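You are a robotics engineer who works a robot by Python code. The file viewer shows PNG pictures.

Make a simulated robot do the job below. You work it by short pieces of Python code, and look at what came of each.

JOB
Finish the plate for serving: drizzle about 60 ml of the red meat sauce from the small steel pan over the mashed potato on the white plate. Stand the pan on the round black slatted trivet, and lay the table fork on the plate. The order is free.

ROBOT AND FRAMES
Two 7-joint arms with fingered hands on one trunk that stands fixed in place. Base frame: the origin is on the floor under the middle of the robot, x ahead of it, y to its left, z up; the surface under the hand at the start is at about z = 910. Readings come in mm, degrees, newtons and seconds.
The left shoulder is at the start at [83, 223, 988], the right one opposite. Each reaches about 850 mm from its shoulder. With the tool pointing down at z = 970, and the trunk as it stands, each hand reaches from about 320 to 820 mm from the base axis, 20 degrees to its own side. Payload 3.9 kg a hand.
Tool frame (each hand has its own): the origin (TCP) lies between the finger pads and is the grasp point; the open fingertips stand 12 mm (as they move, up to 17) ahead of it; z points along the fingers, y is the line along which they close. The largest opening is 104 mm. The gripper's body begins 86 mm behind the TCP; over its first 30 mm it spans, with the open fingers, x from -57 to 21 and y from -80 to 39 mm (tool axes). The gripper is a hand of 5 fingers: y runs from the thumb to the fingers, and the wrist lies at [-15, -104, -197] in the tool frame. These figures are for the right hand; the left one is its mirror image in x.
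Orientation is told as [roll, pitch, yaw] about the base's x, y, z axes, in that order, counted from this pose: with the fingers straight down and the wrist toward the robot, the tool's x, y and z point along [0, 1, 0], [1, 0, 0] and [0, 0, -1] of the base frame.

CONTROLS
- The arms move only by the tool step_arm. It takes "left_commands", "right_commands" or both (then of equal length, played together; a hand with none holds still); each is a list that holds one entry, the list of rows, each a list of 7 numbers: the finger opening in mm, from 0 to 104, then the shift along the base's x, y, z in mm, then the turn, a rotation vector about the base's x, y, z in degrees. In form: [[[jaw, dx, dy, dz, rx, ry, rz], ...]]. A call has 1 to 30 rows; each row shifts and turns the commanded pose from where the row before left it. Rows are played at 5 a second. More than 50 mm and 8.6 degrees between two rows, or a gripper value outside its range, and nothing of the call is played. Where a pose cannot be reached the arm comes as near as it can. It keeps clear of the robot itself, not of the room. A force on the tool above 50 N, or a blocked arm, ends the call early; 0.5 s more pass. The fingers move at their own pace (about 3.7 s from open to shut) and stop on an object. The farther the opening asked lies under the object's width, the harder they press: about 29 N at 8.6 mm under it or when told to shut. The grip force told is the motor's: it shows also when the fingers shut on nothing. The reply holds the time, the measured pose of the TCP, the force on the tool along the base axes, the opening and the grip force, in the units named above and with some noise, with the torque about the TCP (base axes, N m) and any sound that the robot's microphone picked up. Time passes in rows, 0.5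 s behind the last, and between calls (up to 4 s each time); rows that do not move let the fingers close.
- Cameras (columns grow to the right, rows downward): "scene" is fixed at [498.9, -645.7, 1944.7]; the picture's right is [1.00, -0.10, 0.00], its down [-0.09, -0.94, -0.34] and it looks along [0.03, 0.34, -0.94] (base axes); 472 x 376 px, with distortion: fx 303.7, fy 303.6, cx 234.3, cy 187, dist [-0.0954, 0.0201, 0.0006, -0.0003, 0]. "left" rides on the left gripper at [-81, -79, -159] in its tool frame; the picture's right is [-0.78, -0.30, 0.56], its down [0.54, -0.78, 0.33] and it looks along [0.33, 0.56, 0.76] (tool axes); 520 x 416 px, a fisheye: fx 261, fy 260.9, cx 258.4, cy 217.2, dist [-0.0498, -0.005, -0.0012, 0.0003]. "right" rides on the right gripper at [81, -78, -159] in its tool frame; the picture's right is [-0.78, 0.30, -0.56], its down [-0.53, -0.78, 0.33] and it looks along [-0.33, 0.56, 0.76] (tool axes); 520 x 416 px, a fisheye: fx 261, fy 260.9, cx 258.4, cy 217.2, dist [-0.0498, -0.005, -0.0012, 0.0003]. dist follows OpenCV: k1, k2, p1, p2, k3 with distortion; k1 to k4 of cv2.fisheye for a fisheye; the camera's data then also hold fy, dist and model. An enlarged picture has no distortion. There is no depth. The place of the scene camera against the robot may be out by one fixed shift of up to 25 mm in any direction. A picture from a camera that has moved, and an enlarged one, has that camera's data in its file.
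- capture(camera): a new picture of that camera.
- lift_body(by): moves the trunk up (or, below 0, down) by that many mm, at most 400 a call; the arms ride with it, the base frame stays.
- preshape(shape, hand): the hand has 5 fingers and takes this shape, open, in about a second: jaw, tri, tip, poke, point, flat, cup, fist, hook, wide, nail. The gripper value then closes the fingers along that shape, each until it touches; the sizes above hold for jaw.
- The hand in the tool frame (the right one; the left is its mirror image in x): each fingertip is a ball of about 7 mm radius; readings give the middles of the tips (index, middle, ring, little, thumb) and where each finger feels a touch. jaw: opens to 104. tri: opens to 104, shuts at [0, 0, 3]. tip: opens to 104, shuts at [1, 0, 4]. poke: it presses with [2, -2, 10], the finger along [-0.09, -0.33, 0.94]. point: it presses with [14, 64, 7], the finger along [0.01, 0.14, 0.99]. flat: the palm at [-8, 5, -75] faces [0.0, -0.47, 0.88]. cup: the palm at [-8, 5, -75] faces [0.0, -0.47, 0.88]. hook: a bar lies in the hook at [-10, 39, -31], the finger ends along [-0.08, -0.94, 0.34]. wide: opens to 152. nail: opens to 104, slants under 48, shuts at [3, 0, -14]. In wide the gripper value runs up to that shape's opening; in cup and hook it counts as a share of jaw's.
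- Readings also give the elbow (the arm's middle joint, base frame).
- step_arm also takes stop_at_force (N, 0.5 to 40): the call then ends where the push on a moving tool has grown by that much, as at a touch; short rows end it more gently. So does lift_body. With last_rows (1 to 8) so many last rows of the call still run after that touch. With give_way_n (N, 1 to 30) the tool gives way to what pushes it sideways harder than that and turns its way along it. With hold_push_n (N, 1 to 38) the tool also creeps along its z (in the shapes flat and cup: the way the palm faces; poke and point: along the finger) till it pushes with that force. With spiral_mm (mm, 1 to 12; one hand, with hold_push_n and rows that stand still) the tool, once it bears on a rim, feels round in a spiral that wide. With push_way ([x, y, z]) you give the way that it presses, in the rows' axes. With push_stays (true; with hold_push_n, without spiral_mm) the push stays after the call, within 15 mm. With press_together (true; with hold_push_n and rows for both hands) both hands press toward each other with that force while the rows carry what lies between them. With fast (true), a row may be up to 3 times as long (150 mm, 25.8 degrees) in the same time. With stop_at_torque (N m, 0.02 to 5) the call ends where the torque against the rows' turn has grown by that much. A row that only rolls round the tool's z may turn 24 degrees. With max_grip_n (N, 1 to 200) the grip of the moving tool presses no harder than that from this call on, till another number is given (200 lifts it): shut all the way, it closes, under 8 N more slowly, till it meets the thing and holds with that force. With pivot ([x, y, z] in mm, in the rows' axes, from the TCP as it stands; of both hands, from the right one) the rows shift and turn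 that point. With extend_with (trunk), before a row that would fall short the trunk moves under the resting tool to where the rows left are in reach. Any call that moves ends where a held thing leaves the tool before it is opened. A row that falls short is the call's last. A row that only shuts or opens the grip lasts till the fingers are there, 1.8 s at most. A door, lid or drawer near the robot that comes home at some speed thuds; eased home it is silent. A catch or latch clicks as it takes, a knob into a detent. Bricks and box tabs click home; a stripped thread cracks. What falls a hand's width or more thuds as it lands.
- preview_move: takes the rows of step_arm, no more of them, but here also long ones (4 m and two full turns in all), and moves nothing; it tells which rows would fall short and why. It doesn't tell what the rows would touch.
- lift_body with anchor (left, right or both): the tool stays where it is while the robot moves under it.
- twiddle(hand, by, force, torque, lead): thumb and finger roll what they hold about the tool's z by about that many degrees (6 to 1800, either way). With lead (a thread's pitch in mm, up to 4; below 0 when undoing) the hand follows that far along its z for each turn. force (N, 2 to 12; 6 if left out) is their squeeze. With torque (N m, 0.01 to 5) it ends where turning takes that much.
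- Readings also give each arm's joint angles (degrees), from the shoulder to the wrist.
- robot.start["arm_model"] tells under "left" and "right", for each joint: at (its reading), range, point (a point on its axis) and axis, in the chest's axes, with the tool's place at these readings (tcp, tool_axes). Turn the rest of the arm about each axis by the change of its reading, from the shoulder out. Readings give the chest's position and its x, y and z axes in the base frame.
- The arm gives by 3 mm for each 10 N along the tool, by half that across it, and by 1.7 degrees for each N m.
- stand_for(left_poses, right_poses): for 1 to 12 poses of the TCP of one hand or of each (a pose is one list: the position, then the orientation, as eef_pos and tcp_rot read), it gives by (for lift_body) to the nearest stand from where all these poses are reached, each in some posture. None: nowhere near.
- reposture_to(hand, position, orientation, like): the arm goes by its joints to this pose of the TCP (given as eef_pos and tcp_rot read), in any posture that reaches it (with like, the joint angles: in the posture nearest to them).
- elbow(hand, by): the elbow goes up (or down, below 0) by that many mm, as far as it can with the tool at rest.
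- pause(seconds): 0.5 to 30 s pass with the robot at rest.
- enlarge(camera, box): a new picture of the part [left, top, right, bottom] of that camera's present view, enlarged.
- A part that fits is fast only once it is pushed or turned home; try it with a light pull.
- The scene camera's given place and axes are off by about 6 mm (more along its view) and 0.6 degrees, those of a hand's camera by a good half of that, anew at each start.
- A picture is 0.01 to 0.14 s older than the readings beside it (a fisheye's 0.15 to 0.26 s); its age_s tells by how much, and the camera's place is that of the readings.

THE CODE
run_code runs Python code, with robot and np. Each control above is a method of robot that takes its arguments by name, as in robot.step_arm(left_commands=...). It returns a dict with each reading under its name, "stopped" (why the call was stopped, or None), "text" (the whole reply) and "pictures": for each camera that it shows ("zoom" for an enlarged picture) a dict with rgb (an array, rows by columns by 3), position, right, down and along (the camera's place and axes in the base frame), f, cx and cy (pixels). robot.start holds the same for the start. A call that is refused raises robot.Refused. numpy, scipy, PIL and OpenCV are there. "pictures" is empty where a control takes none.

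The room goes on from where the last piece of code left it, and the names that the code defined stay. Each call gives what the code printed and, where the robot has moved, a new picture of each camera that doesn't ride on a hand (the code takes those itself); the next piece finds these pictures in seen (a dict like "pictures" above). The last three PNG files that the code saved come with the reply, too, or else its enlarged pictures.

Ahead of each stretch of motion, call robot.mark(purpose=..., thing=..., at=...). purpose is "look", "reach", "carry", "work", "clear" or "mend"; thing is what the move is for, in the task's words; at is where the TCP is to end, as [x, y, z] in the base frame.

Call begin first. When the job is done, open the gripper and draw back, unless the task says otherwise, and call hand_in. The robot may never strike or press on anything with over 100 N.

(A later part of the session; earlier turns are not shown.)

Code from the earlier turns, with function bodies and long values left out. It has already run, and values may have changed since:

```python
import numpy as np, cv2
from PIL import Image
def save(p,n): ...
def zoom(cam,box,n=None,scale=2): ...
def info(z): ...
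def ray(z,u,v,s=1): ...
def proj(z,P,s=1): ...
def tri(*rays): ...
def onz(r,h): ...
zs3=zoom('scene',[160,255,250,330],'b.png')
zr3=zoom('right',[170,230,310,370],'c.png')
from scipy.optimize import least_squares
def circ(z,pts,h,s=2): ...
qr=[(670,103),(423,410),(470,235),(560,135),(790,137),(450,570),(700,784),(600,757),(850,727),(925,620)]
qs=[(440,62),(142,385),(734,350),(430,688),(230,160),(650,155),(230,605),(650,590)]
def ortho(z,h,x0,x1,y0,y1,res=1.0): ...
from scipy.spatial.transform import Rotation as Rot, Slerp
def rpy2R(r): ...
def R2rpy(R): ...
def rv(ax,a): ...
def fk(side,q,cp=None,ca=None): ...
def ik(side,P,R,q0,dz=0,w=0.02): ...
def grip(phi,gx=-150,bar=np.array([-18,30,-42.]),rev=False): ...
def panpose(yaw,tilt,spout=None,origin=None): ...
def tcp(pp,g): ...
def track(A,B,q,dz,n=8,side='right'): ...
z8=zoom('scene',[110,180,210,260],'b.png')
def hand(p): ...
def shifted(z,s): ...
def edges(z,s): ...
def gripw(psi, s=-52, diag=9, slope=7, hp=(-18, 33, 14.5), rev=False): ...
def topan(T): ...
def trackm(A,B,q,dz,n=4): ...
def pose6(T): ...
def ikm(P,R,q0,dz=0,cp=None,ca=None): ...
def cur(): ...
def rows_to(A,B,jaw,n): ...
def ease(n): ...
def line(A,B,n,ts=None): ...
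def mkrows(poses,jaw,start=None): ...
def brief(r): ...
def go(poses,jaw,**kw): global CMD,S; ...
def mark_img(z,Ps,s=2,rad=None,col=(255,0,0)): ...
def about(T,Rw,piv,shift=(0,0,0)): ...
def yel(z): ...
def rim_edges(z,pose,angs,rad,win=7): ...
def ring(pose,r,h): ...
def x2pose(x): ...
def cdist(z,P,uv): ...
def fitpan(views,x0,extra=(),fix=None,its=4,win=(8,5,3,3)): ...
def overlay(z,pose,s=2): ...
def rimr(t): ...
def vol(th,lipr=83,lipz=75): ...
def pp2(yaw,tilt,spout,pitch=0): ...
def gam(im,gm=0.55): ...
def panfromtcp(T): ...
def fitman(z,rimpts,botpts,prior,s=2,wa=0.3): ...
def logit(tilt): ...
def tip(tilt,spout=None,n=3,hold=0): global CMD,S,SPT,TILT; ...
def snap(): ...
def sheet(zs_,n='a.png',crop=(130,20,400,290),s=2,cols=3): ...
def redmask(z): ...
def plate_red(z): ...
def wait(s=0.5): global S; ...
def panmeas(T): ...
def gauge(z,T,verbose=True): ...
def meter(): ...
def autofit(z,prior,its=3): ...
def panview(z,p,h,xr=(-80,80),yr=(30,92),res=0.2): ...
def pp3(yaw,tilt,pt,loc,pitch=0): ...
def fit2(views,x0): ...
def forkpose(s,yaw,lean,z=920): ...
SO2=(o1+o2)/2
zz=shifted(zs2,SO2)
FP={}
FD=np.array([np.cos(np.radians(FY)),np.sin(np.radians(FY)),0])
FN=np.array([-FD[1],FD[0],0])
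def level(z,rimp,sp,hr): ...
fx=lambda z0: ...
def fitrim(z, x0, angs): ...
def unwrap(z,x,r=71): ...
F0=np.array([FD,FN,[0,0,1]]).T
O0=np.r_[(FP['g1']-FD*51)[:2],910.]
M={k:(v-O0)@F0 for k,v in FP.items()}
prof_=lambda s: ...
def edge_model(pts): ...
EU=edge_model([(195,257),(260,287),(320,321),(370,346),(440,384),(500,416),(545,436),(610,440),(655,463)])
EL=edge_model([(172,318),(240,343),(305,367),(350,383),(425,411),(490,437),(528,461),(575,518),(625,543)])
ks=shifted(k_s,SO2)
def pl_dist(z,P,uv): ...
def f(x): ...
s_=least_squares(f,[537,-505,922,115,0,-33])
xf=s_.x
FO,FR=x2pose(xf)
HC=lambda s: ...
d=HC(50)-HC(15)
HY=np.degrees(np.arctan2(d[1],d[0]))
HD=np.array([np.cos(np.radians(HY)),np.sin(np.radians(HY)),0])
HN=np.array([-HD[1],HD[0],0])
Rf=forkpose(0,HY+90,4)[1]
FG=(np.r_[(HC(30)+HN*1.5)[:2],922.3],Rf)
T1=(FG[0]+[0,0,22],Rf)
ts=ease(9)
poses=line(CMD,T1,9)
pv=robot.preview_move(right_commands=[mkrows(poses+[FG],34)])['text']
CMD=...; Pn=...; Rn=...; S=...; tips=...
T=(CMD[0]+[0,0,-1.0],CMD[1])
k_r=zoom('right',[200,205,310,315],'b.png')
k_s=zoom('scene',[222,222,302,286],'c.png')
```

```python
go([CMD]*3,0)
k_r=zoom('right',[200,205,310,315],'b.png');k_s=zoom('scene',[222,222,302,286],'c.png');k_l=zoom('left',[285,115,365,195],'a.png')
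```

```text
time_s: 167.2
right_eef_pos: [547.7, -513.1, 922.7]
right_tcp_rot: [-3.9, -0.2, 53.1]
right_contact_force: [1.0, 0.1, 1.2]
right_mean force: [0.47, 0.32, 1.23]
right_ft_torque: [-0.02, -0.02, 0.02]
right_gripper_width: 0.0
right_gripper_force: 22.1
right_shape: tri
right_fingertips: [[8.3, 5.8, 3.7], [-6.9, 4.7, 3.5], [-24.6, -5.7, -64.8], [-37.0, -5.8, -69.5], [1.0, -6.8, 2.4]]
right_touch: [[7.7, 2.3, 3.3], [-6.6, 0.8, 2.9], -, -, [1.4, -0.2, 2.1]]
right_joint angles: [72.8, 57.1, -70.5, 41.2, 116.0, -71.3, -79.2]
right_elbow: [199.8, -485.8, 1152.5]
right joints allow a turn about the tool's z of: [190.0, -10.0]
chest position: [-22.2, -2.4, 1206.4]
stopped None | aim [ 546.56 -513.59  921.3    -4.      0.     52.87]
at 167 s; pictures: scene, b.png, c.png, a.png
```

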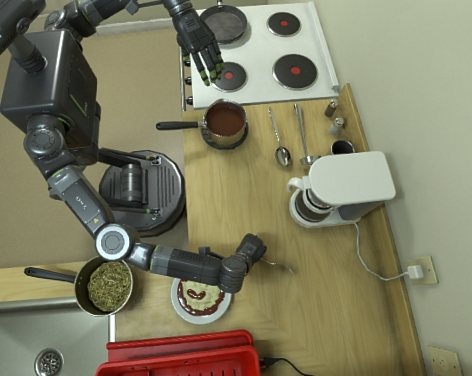

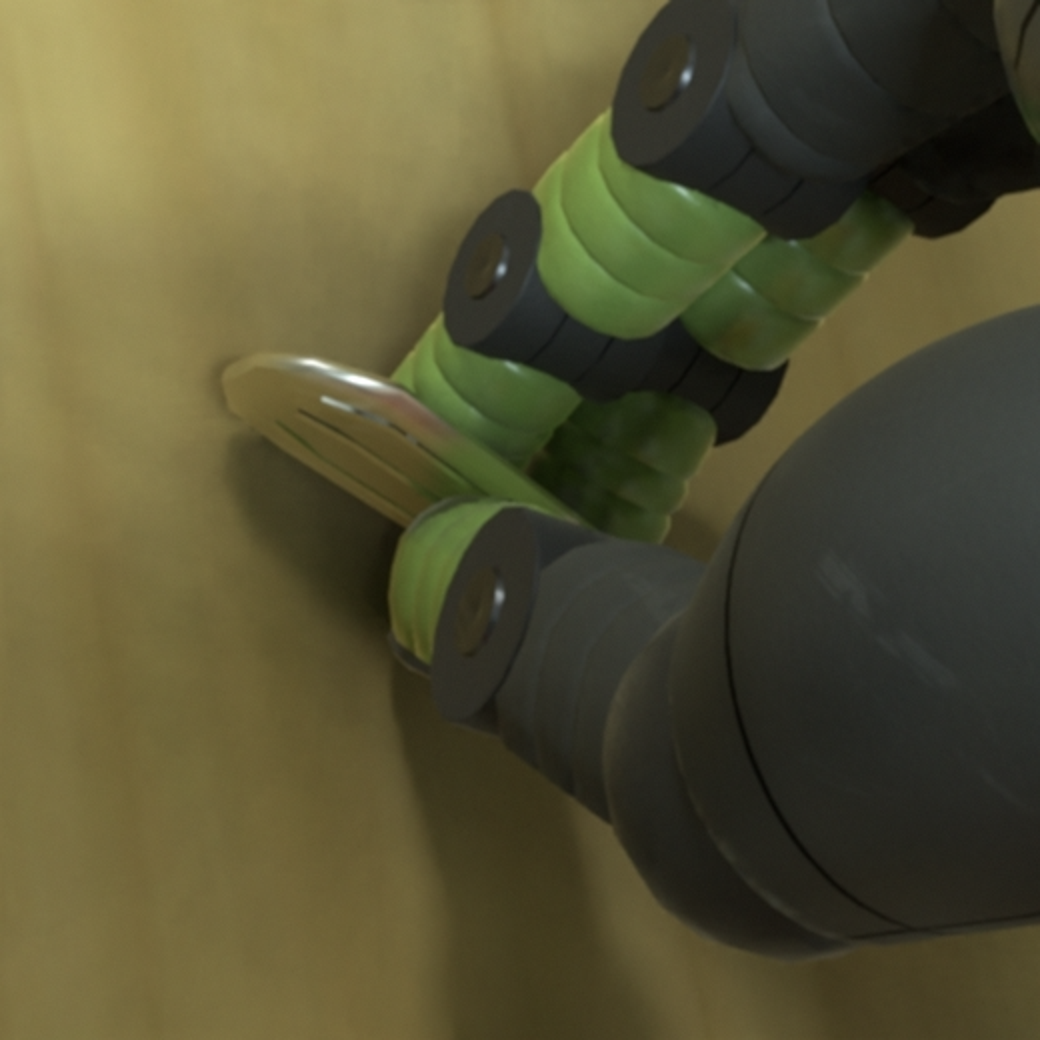

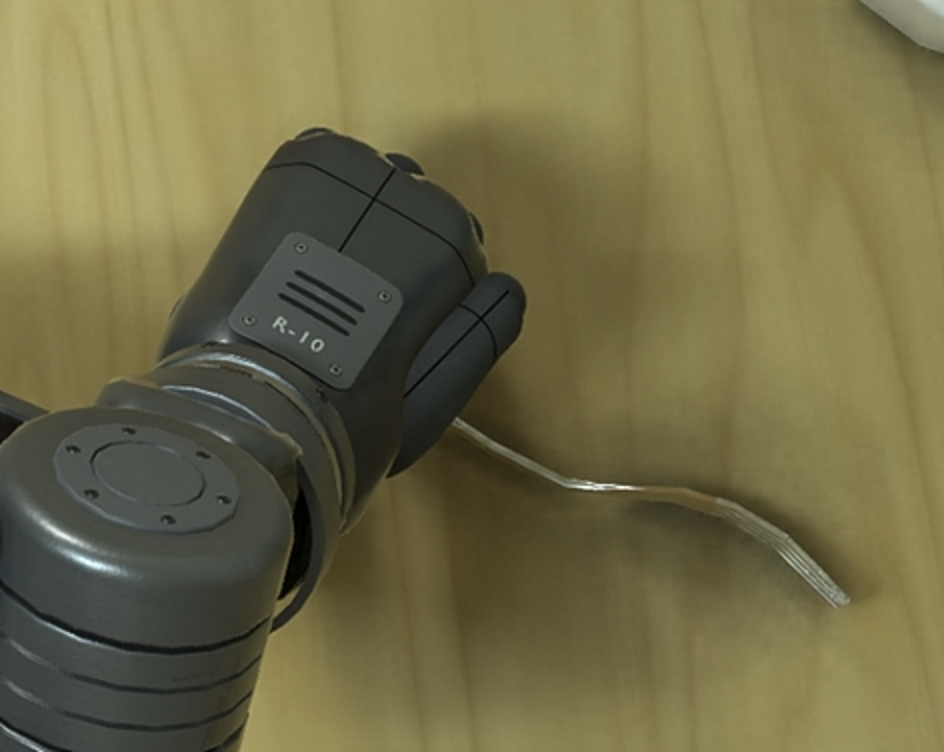

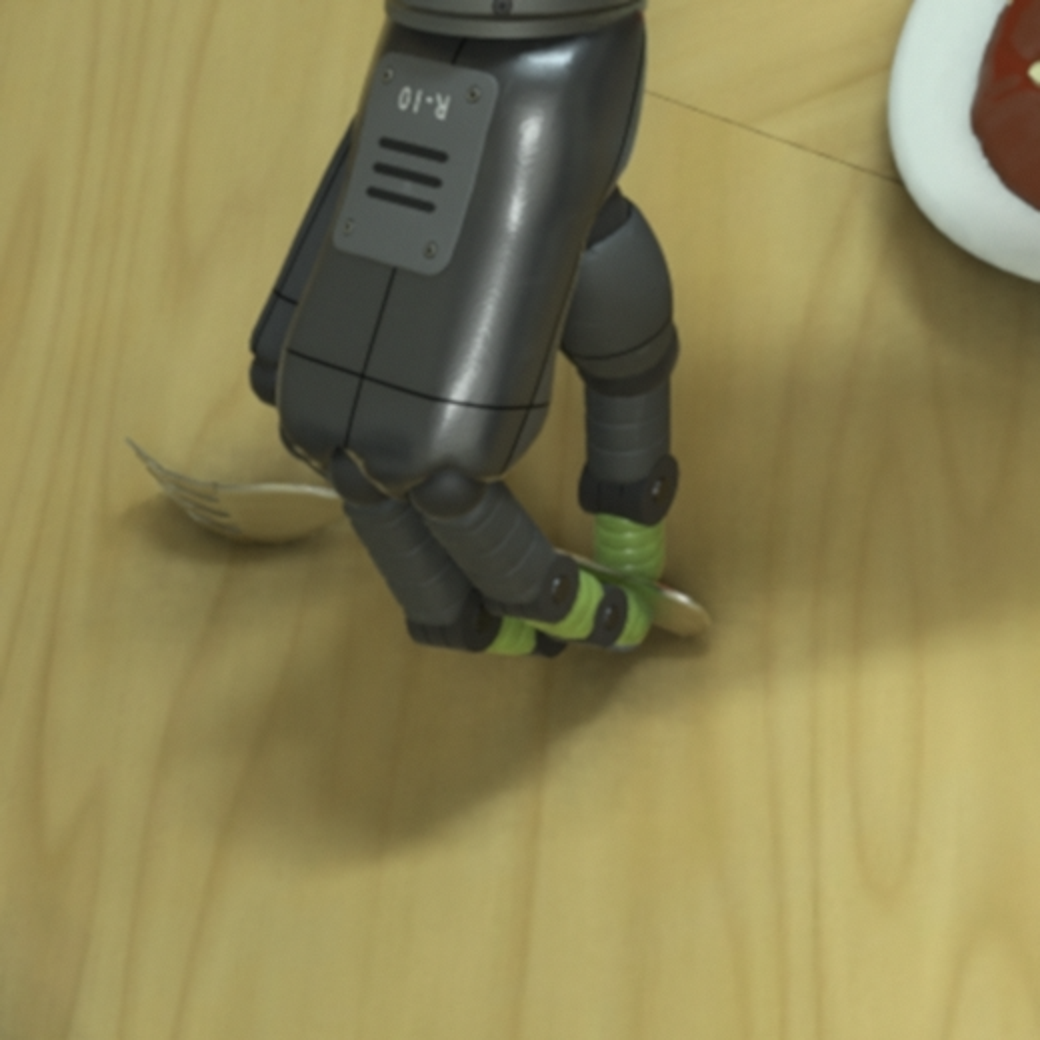

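```python
CMD=cur();Pn,Rn=CMD;ks=shifted(k_s,SO2+[-2,0,0]);gp=Pn+Rn@np.array([1,0,2.7])
CL=np.array([[s,0,prof_(s)-1.2] for s in (0,10,30,51,85,105,116,140,156,175,198)])
def f(x):
    o,R=x2pose(x);W=lambda P:o+np.atleast_2d(P)@R.T;e=(W(CL[2])[0]-gp)@R
    return np.concatenate([0.28*pl_dist(ks,W(CL),[(455,422),(510,452),(565,484),(640,490),(700,500),(745,517),(785,545)]),0.28*(proj(ks,W(CL[-1]),2)[0]-[843,602]),e[1:],[x[3]-86,W(CL[7])[0,2]-923.5]])
xf=least_squares(f,[522,-495,920,86,0,-30]).x;print(xf);FO,FR=x2pose(xf);gf=(FR.T@(Pn-FO),FR.T@Rn);print(gf[0])
robot.mark(purpose='carry',thing='table fork',at=[428,-545,935])
go(line(CMD,(CMD[0]+[-5,0,32],CMD[1]),6),0)
k_r=zoom('right',[200,205,310,315],'b.png');k_s=zoom('scene',[222,222,302,286]);k_l=zoom('left',[285,110,365,190])
def forknow(T): R=T[1]@gf[1].T;return T[0]-R@gf[0],R
def fpts(p): return p[0]+np.vstack([EU,EL,M['t1'],M['t4']])@p[1].T
Image.fromarray(mark_img(shifted(k_s,SO2+[-2,0,0]),fpts(forknow(cur())))).save('c.png');Image.fromarray(mark_img(k_l,fpts(forknow(cur())))).save('a.png')
```

```text
[ 520.19 -493.35  918.04   86.15   -2.13  -30.7 ]
[33.88  3.19  3.16]
time_s: 168.9
right_eef_pos: [541.9, -514.5, 953.2]
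right_tcp_rot: [-3.8, -0.2, 53.1]
right_contact_force: [0.9, 0.0, -0.9]
right_ft_torque: [0.02, 0.01, 0.02]
right_gripper_width: 0.0
right_gripper_force: 21.5
right_shape: tri
right_fingertips: [[8.3, 5.8, 3.7], [-6.9, 4.7, 3.5], [-25.0, -5.7, -65.4], [-37.4, -6.3, -71.4], [1.0, -6.8, 2.4]]
right_touch: [[8.2, 2.8, 2.8], [-6.7, 0.4, 3.1], -, -, [1.7, -1.1, 2.1]]
right_joint angles: [75.2, 59.8, -69.8, 45.6, 114.4, -73.4, -75.5]
right_elbow: [190.4, -499.0, 1163.8]
right joints allow a turn about the tool's z of: [190.0, -20.0]
chest position: [-22.1, -2.6, 1206.4]
stopped None | aim [ 542.7 -513.1  954.7   -3.9   -0.2   53.1]
at 169 s; pictures: scene, b.png, c.png, a.png
```

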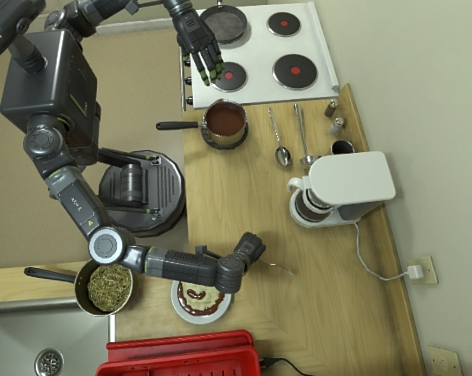

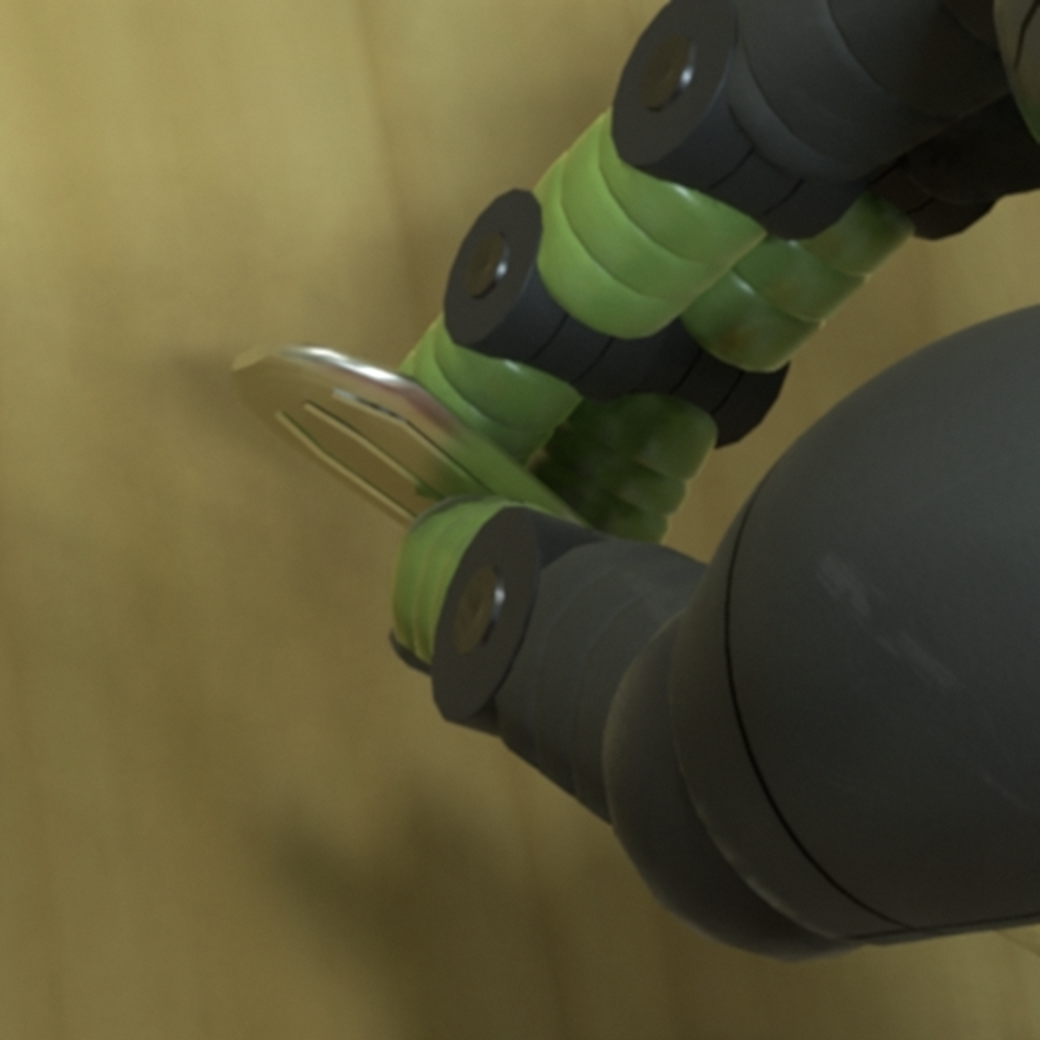

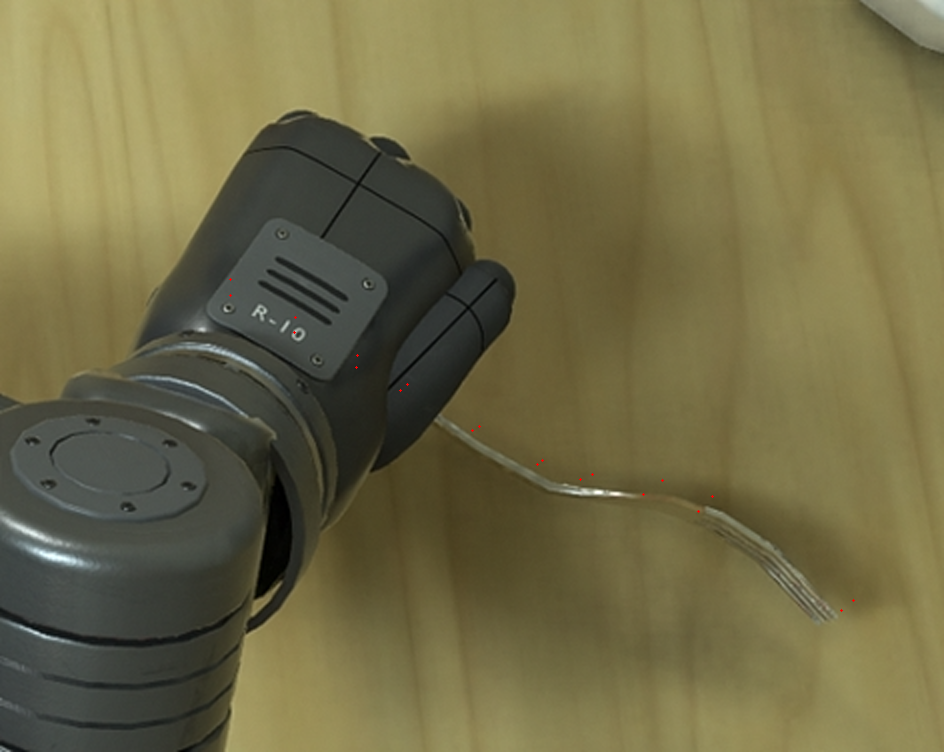

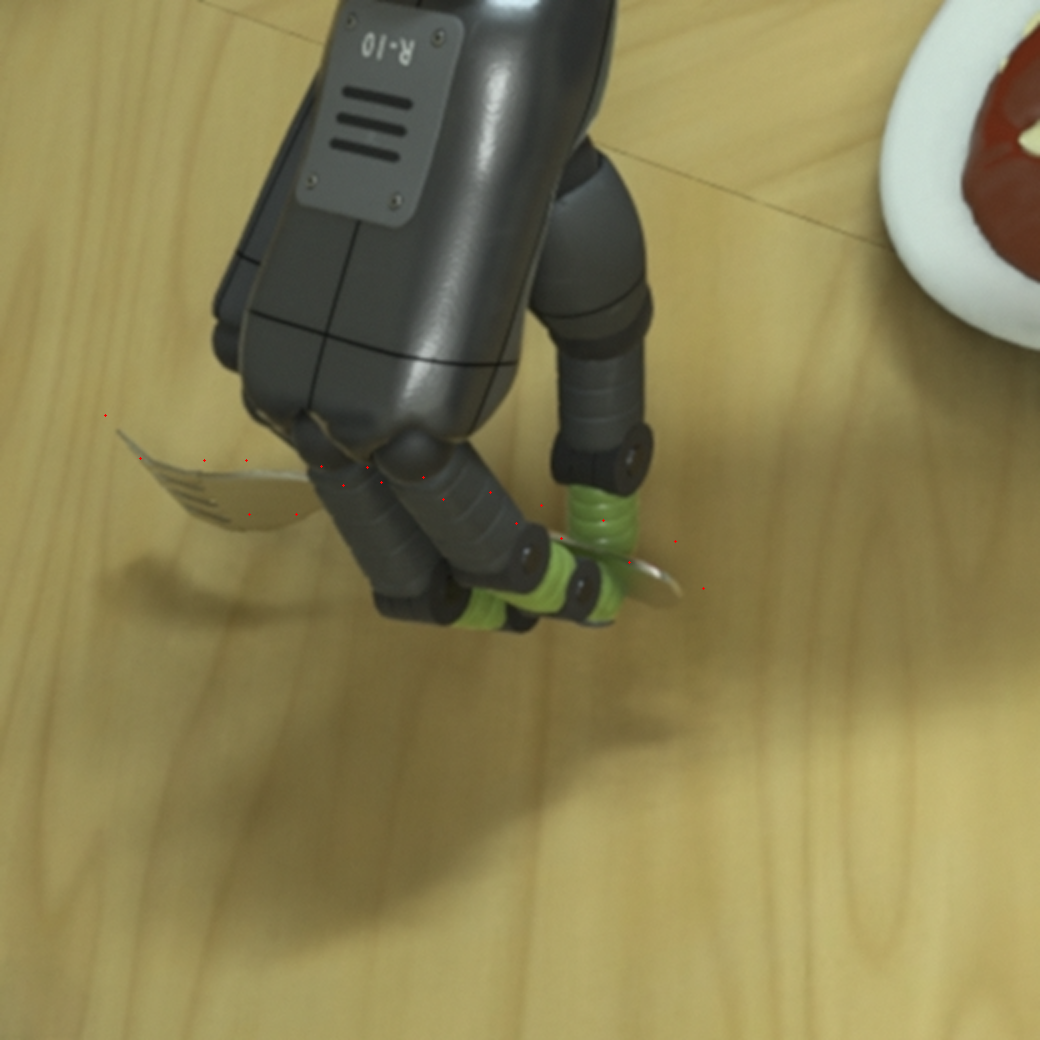

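```python
o,R=forknow(CMD);gpw=o+R@CL[2];R2=Rot.from_euler('xyz',[79,0,-32.3],degrees=True).as_matrix();o2=gpw-R2@CL[2];gf=(R2.T@(CMD[0]-o2),R2.T@CMD[1])
PSI=-78;PC=np.array([387,-634.,0]);PD=np.array([np.cos(np.radians(PSI)),np.sin(np.radians(PSI)),0]);PN=np.array([-PD[1],PD[0],0])
def placepose(zg,roll=45,pitch=0,d=55,al=-80):
    R=Rot.from_euler('xyz',[roll,pitch,PSI],degrees=True).as_matrix();o=PC+PN*d+PD*al+[0,0,zg]-R@CL[2];return o+R@gf[0],R@gf[1]
HOV=placepose(962);print(pose6(HOV))
poses=line(CMD,HOV,14)
for p,t in zip(poses,ease(14)): p[0][2]+=18*np.sin(np.pi*t)
pv=robot.preview_move(right_commands=[mkrows(poses+[placepose(930)],0)])['text'];print(pv[:100])
q=np.array(S['right_joint angles'])
for T in poses[1::4]+[placepose(930)]: q,m,pts=ikm(*T,q);print(q.round(),round(m),pts[3].round(),pts[5].round())
if pv.startswith('every row'):
    robot.mark(purpose='carry',thing='table fork',at=[float(v) for v in placepose(934)[0]])
    go(poses,0)
k_s=zoom('scene',[165,245,260,321]);k_l=zoom('left',[335,80,420,165]);k_r=zoom('right',[190,200,400,410],'b.png')
Image.fromarray(mark_img(shifted(k_s,SO2+[-2,0,0]),fpts(forknow(cur())))).save('c.png');Image.fromarray(mark_img(k_l,fpts(forknow(cur())))).save('a.png')
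```

```text
[428.62930928130044, -547.1460493274335, 963.296958198352, -6.989172035968138, 33.67589724269096, 6.469786440497658]
every row is in reach
right fingertips at the last pose, as now bent (base frame): [[429.0, -540.0, 
[ 76.  62. -71.  49. 112. -72. -69.] 43 [ 185. -503. 1168.] [ 475. -592. 1162.]
[ 80.  68. -76.  63.  99. -73. -43.] 42 [ 158. -519. 1184.] [ 457. -567. 1192.]
[ 84.  70. -81.  70.  87. -80. -20.] 35 [ 148. -524. 1192.] [ 450. -544. 1196.]
[ 85.  70. -85.  72.  83. -85.  -8.] 30 [ 147. -524. 1194.] [ 450. -535. 1186.]
[ 83.  69. -87.  71.  84. -80.  -8.] 35 [ 149. -523. 1187.] [ 450. -535. 1154.]
time_s: 172.2
right_eef_pos: [428.0, -547.0, 961.9]
right_tcp_rot: [-7.2, 33.7, 6.4]
right_contact_force: [-0.1, 0.6, -0.2]
right_ft_torque: [0.03, -0.01, 0.01]
right_gripper_width: 0.3
right_gripper_force: 22.7
right_shape: tri
right_fingertips: [[8.3, 5.8, 3.7], [-8.3, 4.7, 2.7], [-24.2, -4.2, -65.0], [-37.4, -6.3, -71.4], [1.0, -6.8, 2.4]]
right_touch: [[8.6, 2.6, 2.9], [-7.9, 0.9, 2.4], -, -, [0.6, -0.4, 2.6]]
right_joint angles: [84.9, 70.1, -84.7, 72.5, 82.5, -84.9, -7.9]
right_elbow: [144.3, -524.0, 1192.1]
right joints allow a turn about the tool's z of: [140.0, -50.0]
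chest position: [-23.1, -2.4, 1206.6]
stopped None | aim [ 428.63 -547.15  963.3    -6.99   33.68    6.47]
at 172 s; pictures: scene, b.png, c.png, a.png
```

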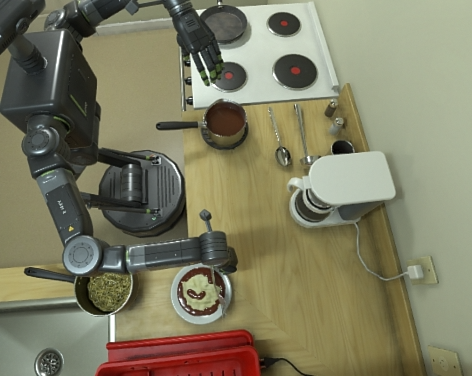

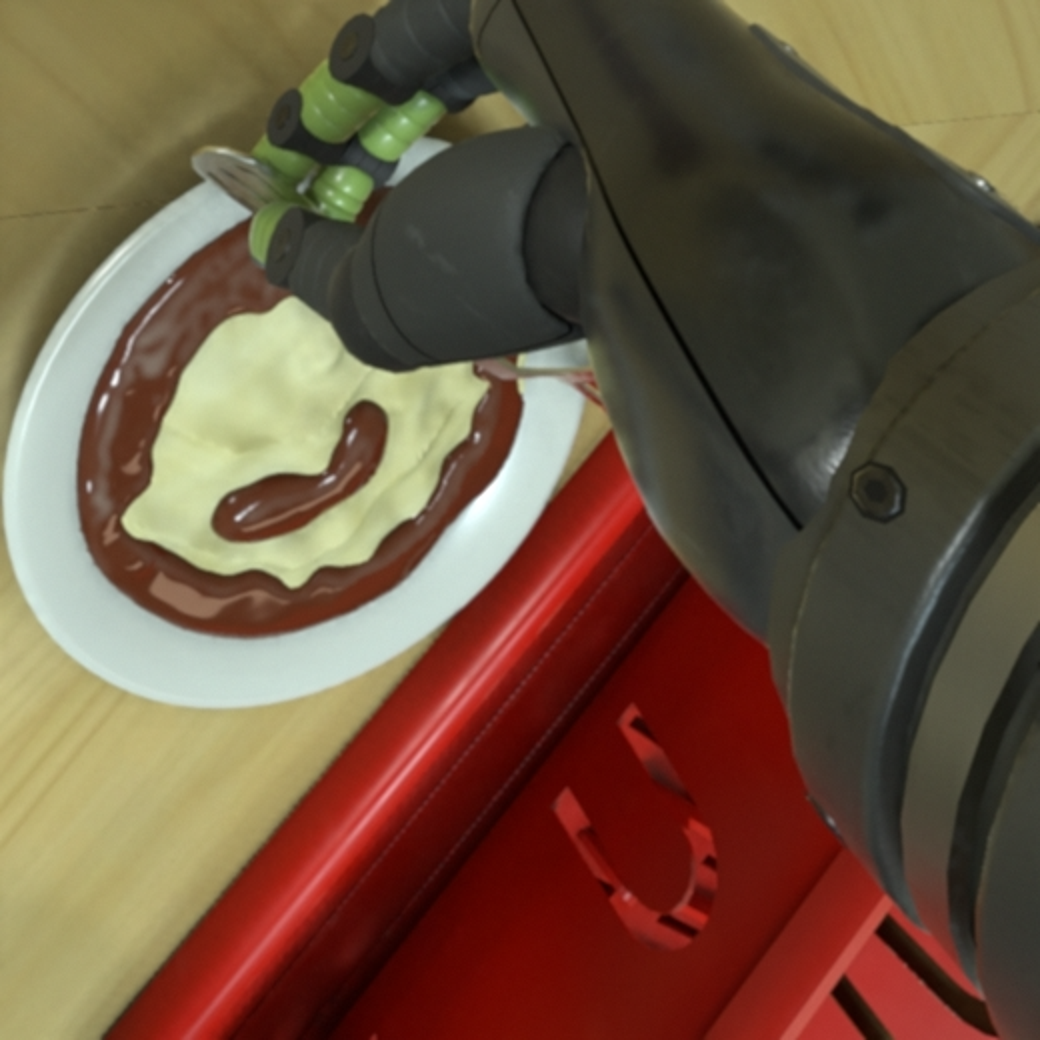

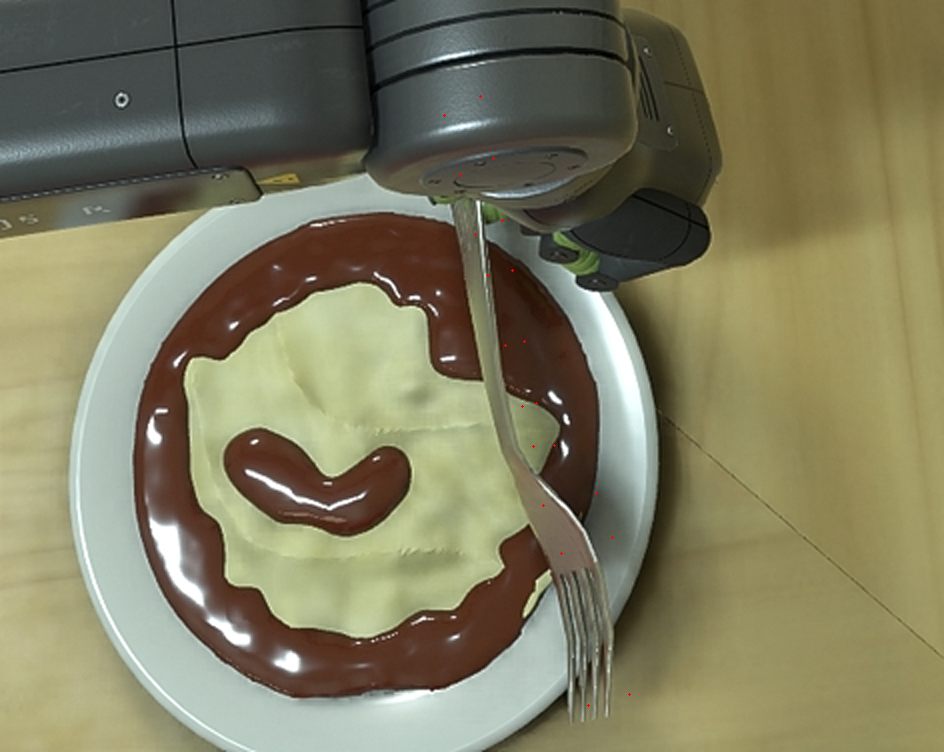

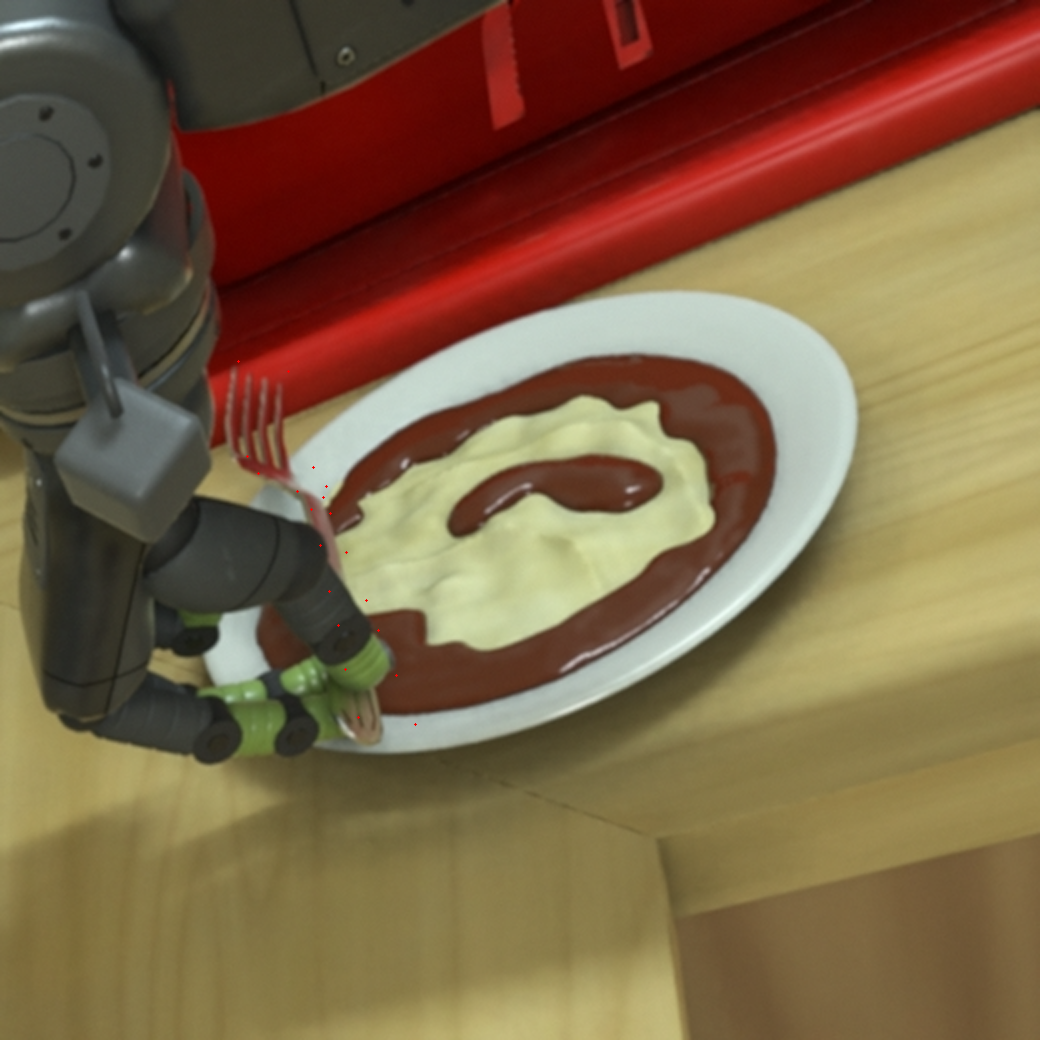

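```python
qk=[(5,500),(35,370),(110,260),(200,183),(20,600),(100,680),(230,709),(350,680),(470,602),(550,500),(585,400),(430,138)]
ql=[(680,290),(800,318),(858,410),(810,545),(700,648),(560,718),(400,754),(500,323),(380,385),(205,665)]
for h in (915,920,925,930,935): print(h,circ(k_r,qk,h),circ(zr3,qr,h),circ(k_l,ql,h),circ(zs3,qs,h))
print('corner',tri(ray(k_l,657,837,2),ray(zr3,252,322,2)),onz(ray(k_l,657,837,2),910),onz(ray(zr3,252,322,2),910),onz(ray(z8,751,660,2),910))
print('seam',[onz(ray(k_r,*uv,2),910) for uv in [(5,217),(110,207),(1035,110)]])
for hh in (922,927):
    c=circ(k_r,qk,hh);s3=np.r_[c[:2]-circ(zs3,qs,hh)[:2],0];l3=np.r_[c[:2]-circ(k_l,ql,hh)[:2],0];ks=shifted(k_s,s3);kl=shifted(k_l,l3);print(hh,s3,l3)
    print(' dimple',tri(ray(ks,410,397,2),ray(k_r,330,365,2)),'puddle tip',tri(ray(ks,397,450,2),ray(k_r,357,403,2)),'sauce edge',tri(ray(ks,188,360,2),ray(k_r,123,522,2)))
    print(' tines',tri(ray(ks,570,722,2),ray(kl,282,380,2)),tri(ray(ks,608,717,2),ray(kl,234,367,2)),'root',tri(ray(ks,556,572,2),ray(k_r,515,376,2)))
    Pn,Rn=cur();print(' thumb',proj(kl,Pn+Rn@np.array(S['right_fingertips'][4]),2))
print(fpts(forknow(cur()))[9:])
```

```text
915 [ 383.2 -642.8  101.5    0.6] [ 394.8 -637.1   98.3    0.2] [ 391.2 -645.3   99.3    0.8] [ 392.7 -625.6   98.5    0.6]
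920 [ 384.4 -638.2   99.1    0.6] [ 392.9 -634.    97.1    0.2] [ 390.6 -639.4   98.3    0.8] [ 393.2 -625.7   98.     0.6]
925 [ 385.6 -633.6   96.7    0.5] [ 391.  -630.9   95.9    0.2] [ 390.  -633.5   97.3    0.8] [ 393.7 -625.8   97.6    0.6]
930 [ 386.7 -629.    94.3    0.5] [ 389.2 -627.8   94.7    0.2] [ 389.5 -627.7   96.4    0.8] [ 394.2 -625.9   97.1    0.6]
935 [ 387.9 -624.3   92.     0.5] [ 387.3 -624.7   93.4    0.2] [ 389.  -621.8   95.5    0.8] [ 394.7 -626.    96.6    0.6]
corner (array([ 358.4, -495. ,  907.4]), [0.3, 0.3]) [ 358.6 -492.9  910. ] [ 357.4 -494.1  910. ] [ 360.9 -488.9  910. ]
seam [array([ 374.5, -513.6,  910. ]), array([ 393.4, -533. ,  910. ]), array([ 690. , -833.8,  910. ])]
922 [ -8.6 -10.6   0. ] [-5.6  0.6  0. ]
 dimple (array([ 400.2, -617.8,  919.5]), [0.8, 0.8]) puddle tip (array([ 395.8, -634.3,  921.1]), [0.1, 0.1]) sauce edge (array([ 327.7, -599.1,  919.9]), [0.5, 0.5])
 tines (array([ 446.5, -721.4,  946. ]), [0.8, 0.8]) (array([ 459.2, -720.2,  960.2]), [0.6, 0.6]) root (array([ 440.6, -677.5,  921.8]), [4.8, 4.8])
 thumb [[359.52 662.04]]
927 [-7.9 -5.8  0. ] [-3.8 -0.5  0. ]
 dimple (array([ 401.2, -613.2,  925.1]), [0.9, 0.9]) puddle tip (array([ 396.8, -629.6,  926.3]), [0.0, 0.0]) sauce edge (array([ 329.9, -594.8,  925.4]), [1.2, 1.2])
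 tines (array([ 447.3, -716.3,  950.4]), [0.9, 0.9]) (array([ 459.9, -715.1,  964.4]), [0.7, 0.7]) root (array([ 441. , -672.6,  926.1]), [5.3, 5.3])
 thumb [[365.88 662.45]]
[[ 414.03 -525.51  952.38]
 [ 418.05 -546.13  954.94]
 [ 421.9  -565.73  957.43]
 [ 424.77 -579.15  959.08]
 [ 429.32 -601.54  961.51]
 [ 433.45 -621.08  962.88]
 [ 435.87 -633.26  960.56]
 [ 436.99 -651.34  950.03]
 [ 441.47 -666.27  947.97]
 [ 460.07 -708.58  970.22]
 [ 446.69 -711.51  956.12]]
at 172 s; pictures: none, as the robot has not moved
```

```python
C0=cur();CMD=C0
poses=[(C0[0]+PN*4*min(1,d/18)+[0,0,-d],C0[1]) for d in (3,8,13,17.5,21,23.5,25,26,26.5)]
go(poses,0,stop_at_force=1.8)
k_s=zoom('scene',[165,250,260,326],'c.png');k_l=zoom('left',[335,85,410,160],'a.png');k_r=zoom('right',[200,205,360,365],'b.png')
```

```text
time_s: 173.8
right_eef_pos: [431.7, -548.1, 945.7]
right_tcp_rot: [-7.2, 33.7, 6.4]
right_contact_force: [-0.4, 0.8, -0.3]
right_ft_torque: [0.02, -0.01, 0.04]
right_gripper_width: 0.3
right_gripper_force: 22.6
right_shape: tri
right_fingertips: [[10.3, 5.7, 4.0], [-12.1, 5.4, 3.5], [-24.2, -4.2, -65.0], [-37.4, -6.3, -71.4], [1.0, -6.8, 2.4]]
right_touch: [[10.5, 2.0, 2.9], [-12.3, 0.4, 3.0], -, -, [1.0, -1.4, 2.6]]
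right_joint angles: [82.9, 69.2, -84.8, 71.2, 82.4, -82.7, -8.1]
right_elbow: [147.8, -524.3, 1188.8]
right joints allow a turn about the tool's z of: [140.0, -50.0]
chest position: [-22.7, -2.5, 1206.5]
stopped in row 6 (right hand): the force on the tool changed by as much as was asked; the commanded pose now lies on the row's line, as far along as the tool got
stopped stopped in row 6 (right hand): the force on the tool changed by as much as was asked; the commanded pose now lies on the row's line, as far along as the tool got | aim [ 431.91 -546.17  935.4    -7.2    33.7     6.4 ]
at 174 s; pictures: scene, c.png, a.png, b.png
```

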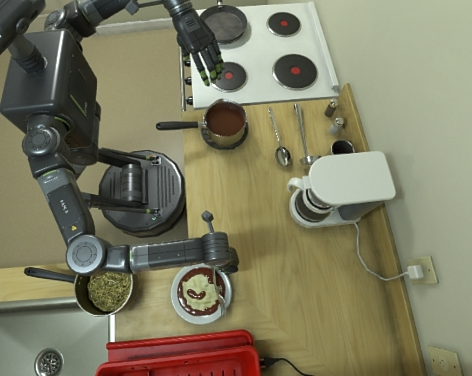

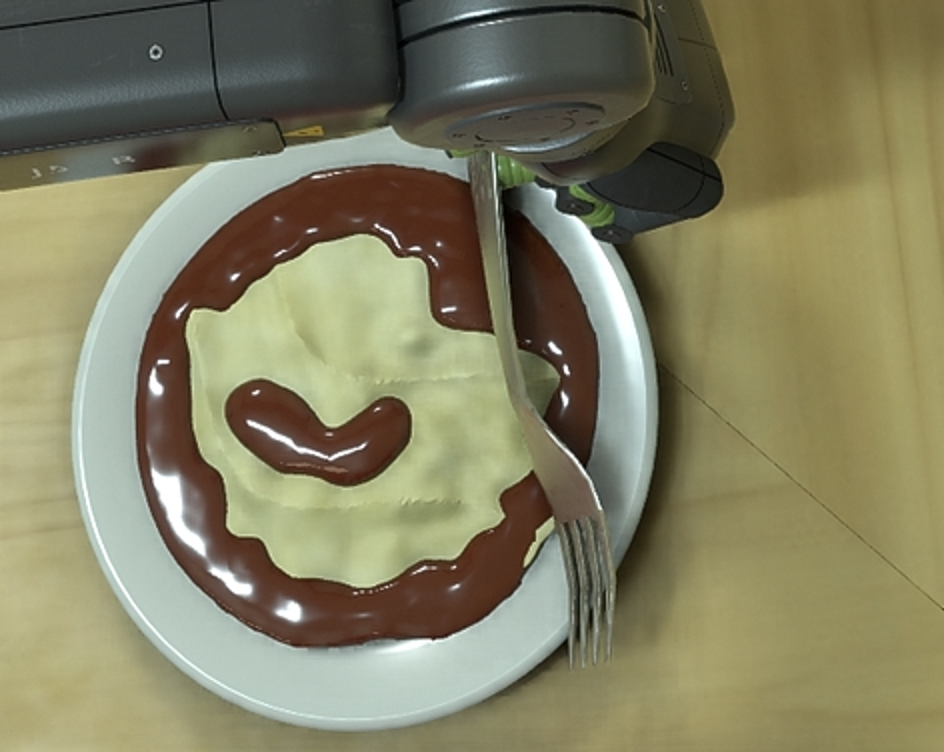

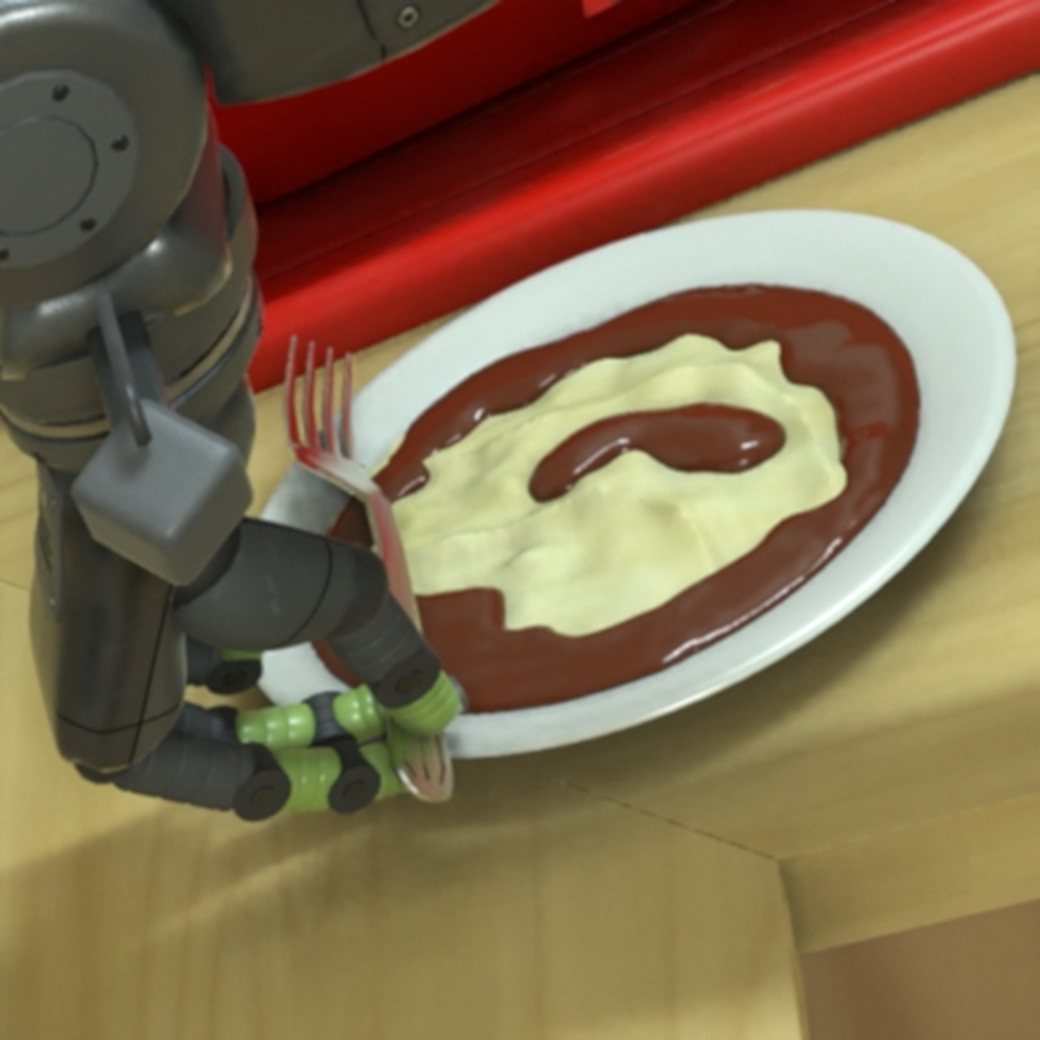

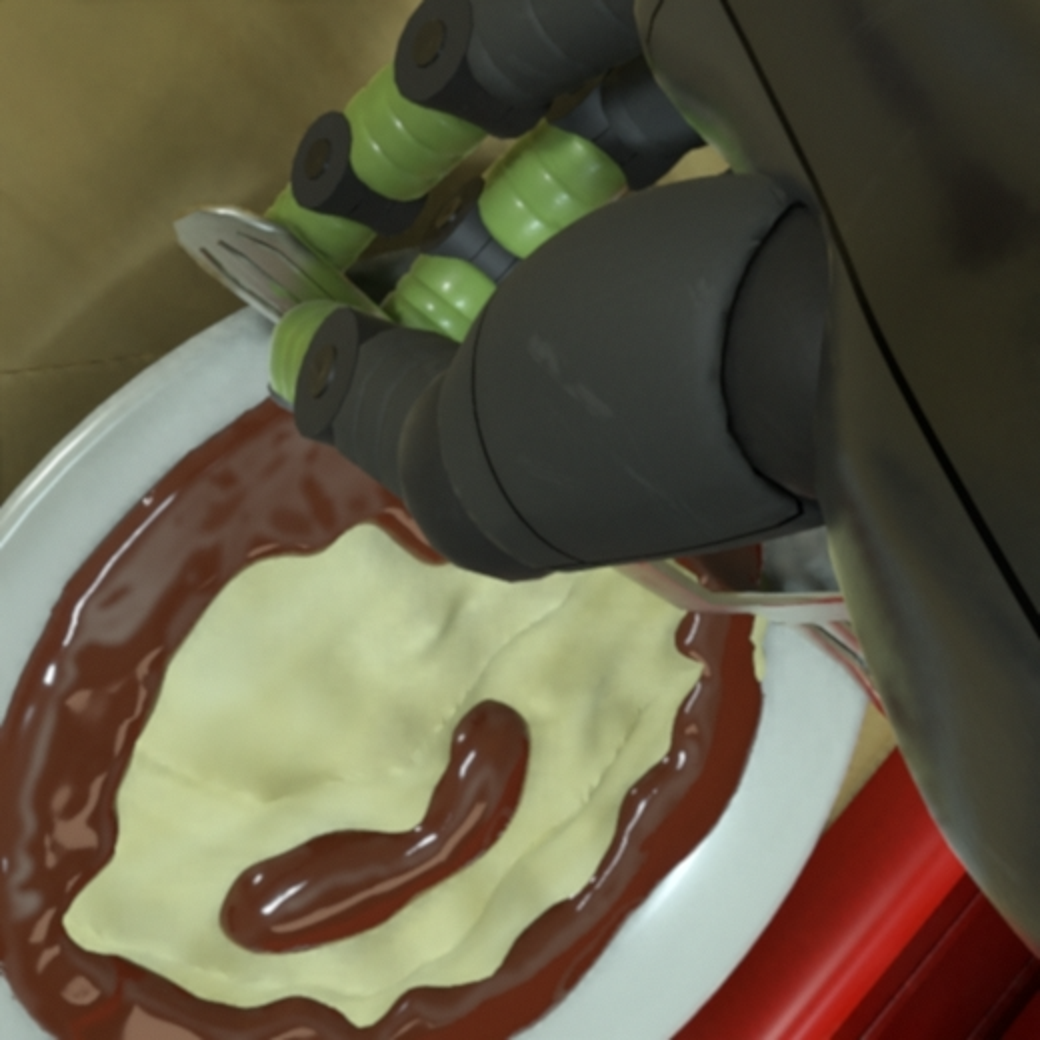

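```python
c=circ(k_r,[(0,512),(110,395),(245,306),(865,720),(830,820),(760,935),(675,1037)],923.5);print(c)
s3=np.array([-8.4,-9.2,0]);l3=np.array([-5,0.3,0]);ks=shifted(k_s,s3);kl=shifted(k_l,l3)
print('tines',tri(ray(ks,571,670,2),ray(kl,351,352,2)),tri(ray(ks,609,662,2),ray(kl,294,337,2)),'root',tri(ray(ks,556,520,2),ray(kl,352,460,2)),tri(ray(ks,603,511,2),ray(kl,295,447,2)))
edge=[(528,440),(538,475),(548,500),(556,522),(566,570),(570,620)]
for uv in [(615,570),(700,610),(760,617),(805,625),(850,672),(880,712)]:
    o,d=ray(k_r,*uv,2);hs=np.arange(905,965,0.25);P=np.array([o+d*(h-o[2])/d[2] for h in hs]);q_=proj(ks,P,2);e=q_[:,0]-np.interp(q_[:,1],[p[1] for p in edge],[p[0] for p in edge]);i=np.argmin(np.abs(e));print(uv,P[i],q_[i],e[i])
Pn,Rn=cur();print(np.array(S['right_fingertips'])@Rn.T+Pn)
```

```text
[ 385.7 -633.4   97.4    0.3]
tines (array([ 446.1, -720.7,  931.8]), [1.3, 1.3]) (array([ 459. , -718.6,  946.7]), [1.2, 1.2]) root (array([ 446.1, -675.1,  929.2]), [0.0, 0.0]) (array([ 460.6, -674. ,  942.2]), [1.5, 1.5])
(615, 570) [ 429.85 -648.79  909.25] [504.27 440.18] -23.780854110429686
(700, 610) [ 435.57 -649.31  930.25] [517.91 440.04] -10.101788734556749
(760, 617) [ 441.47 -632.72  954.75] [527.97 384.12] -0.025919848777562038
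(805, 625) [ 447.76 -691.19  915.5 ] [566.83 570.3 ] 0.8018958698278311
(850, 672) [ 445.91 -673.    943.25] [553.21 514.21] 0.038561807327369024
(880, 712) [ 445.81 -726.76  915.  ] [569.97 687.75] -0.034122961726893664
[[ 432.43 -538.24  938.16]
 [ 436.47 -560.09  941.08]
 [ 467.23 -560.08 1004.2 ]
 [ 471.27 -571.99 1012.03]
 [ 424.62 -548.2   947.39]]
at 174 s; pictures: none, as the robot has not moved
```

```python
C0=cur();CMD=C0
go([(C0[0]+[0,0.2*d,-d],C0[1]) for d in (2,4,5.2,6)],0,stop_at_force=3)
k_s=zoom('scene',[165,250,260,326],'c.png');k_l=zoom('left',[335,85,410,160],'a.png');k_r=zoom('right',[200,205,360,365],'b.png')
```

```text
time_s: 175.1
right_eef_pos: [432.6, -546.1, 946.7]
right_tcp_rot: [-7.2, 33.7, 6.4]
right_contact_force: [0.7, -0.3, -0.7]
right_ft_torque: [0.03, 0.0, -0.02]
right_gripper_width: 1.6
right_gripper_force: 21.6
right_shape: tri
right_fingertips: [[8.4, 6.9, 3.5], [-14.0, 4.5, 2.9], [-24.2, -4.2, -65.0], [-37.4, -6.3, -71.4], [0.8, -5.0, 2.0]]
right_touch: [[8.7, 2.6, 3.2], [-12.7, -0.2, 2.3], -, -, [-0.3, -0.7, 1.8]]
right_joint angles: [82.7, 69.3, -84.6, 71.5, 82.3, -82.7, -8.0]
right_elbow: [148.1, -524.2, 1186.9]
right joints allow a turn about the tool's z of: [140.0, -50.0]
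chest position: [-22.7, -2.6, 1206.5]
stopped in row 3 (right hand): the force on the tool changed by as much as was asked; the commanded pose now lies on the row's line, as far along as the tool got
stopped stopped in row 3 (right hand): the force on the tool changed by as much as was asked; the commanded pose now lies on the row's line, as far along as the tool got | aim [ 431.7 -546.9  939.7   -7.2   33.7    6.4]
at 175 s; pictures: scene, c.png, a.png, b.png
```

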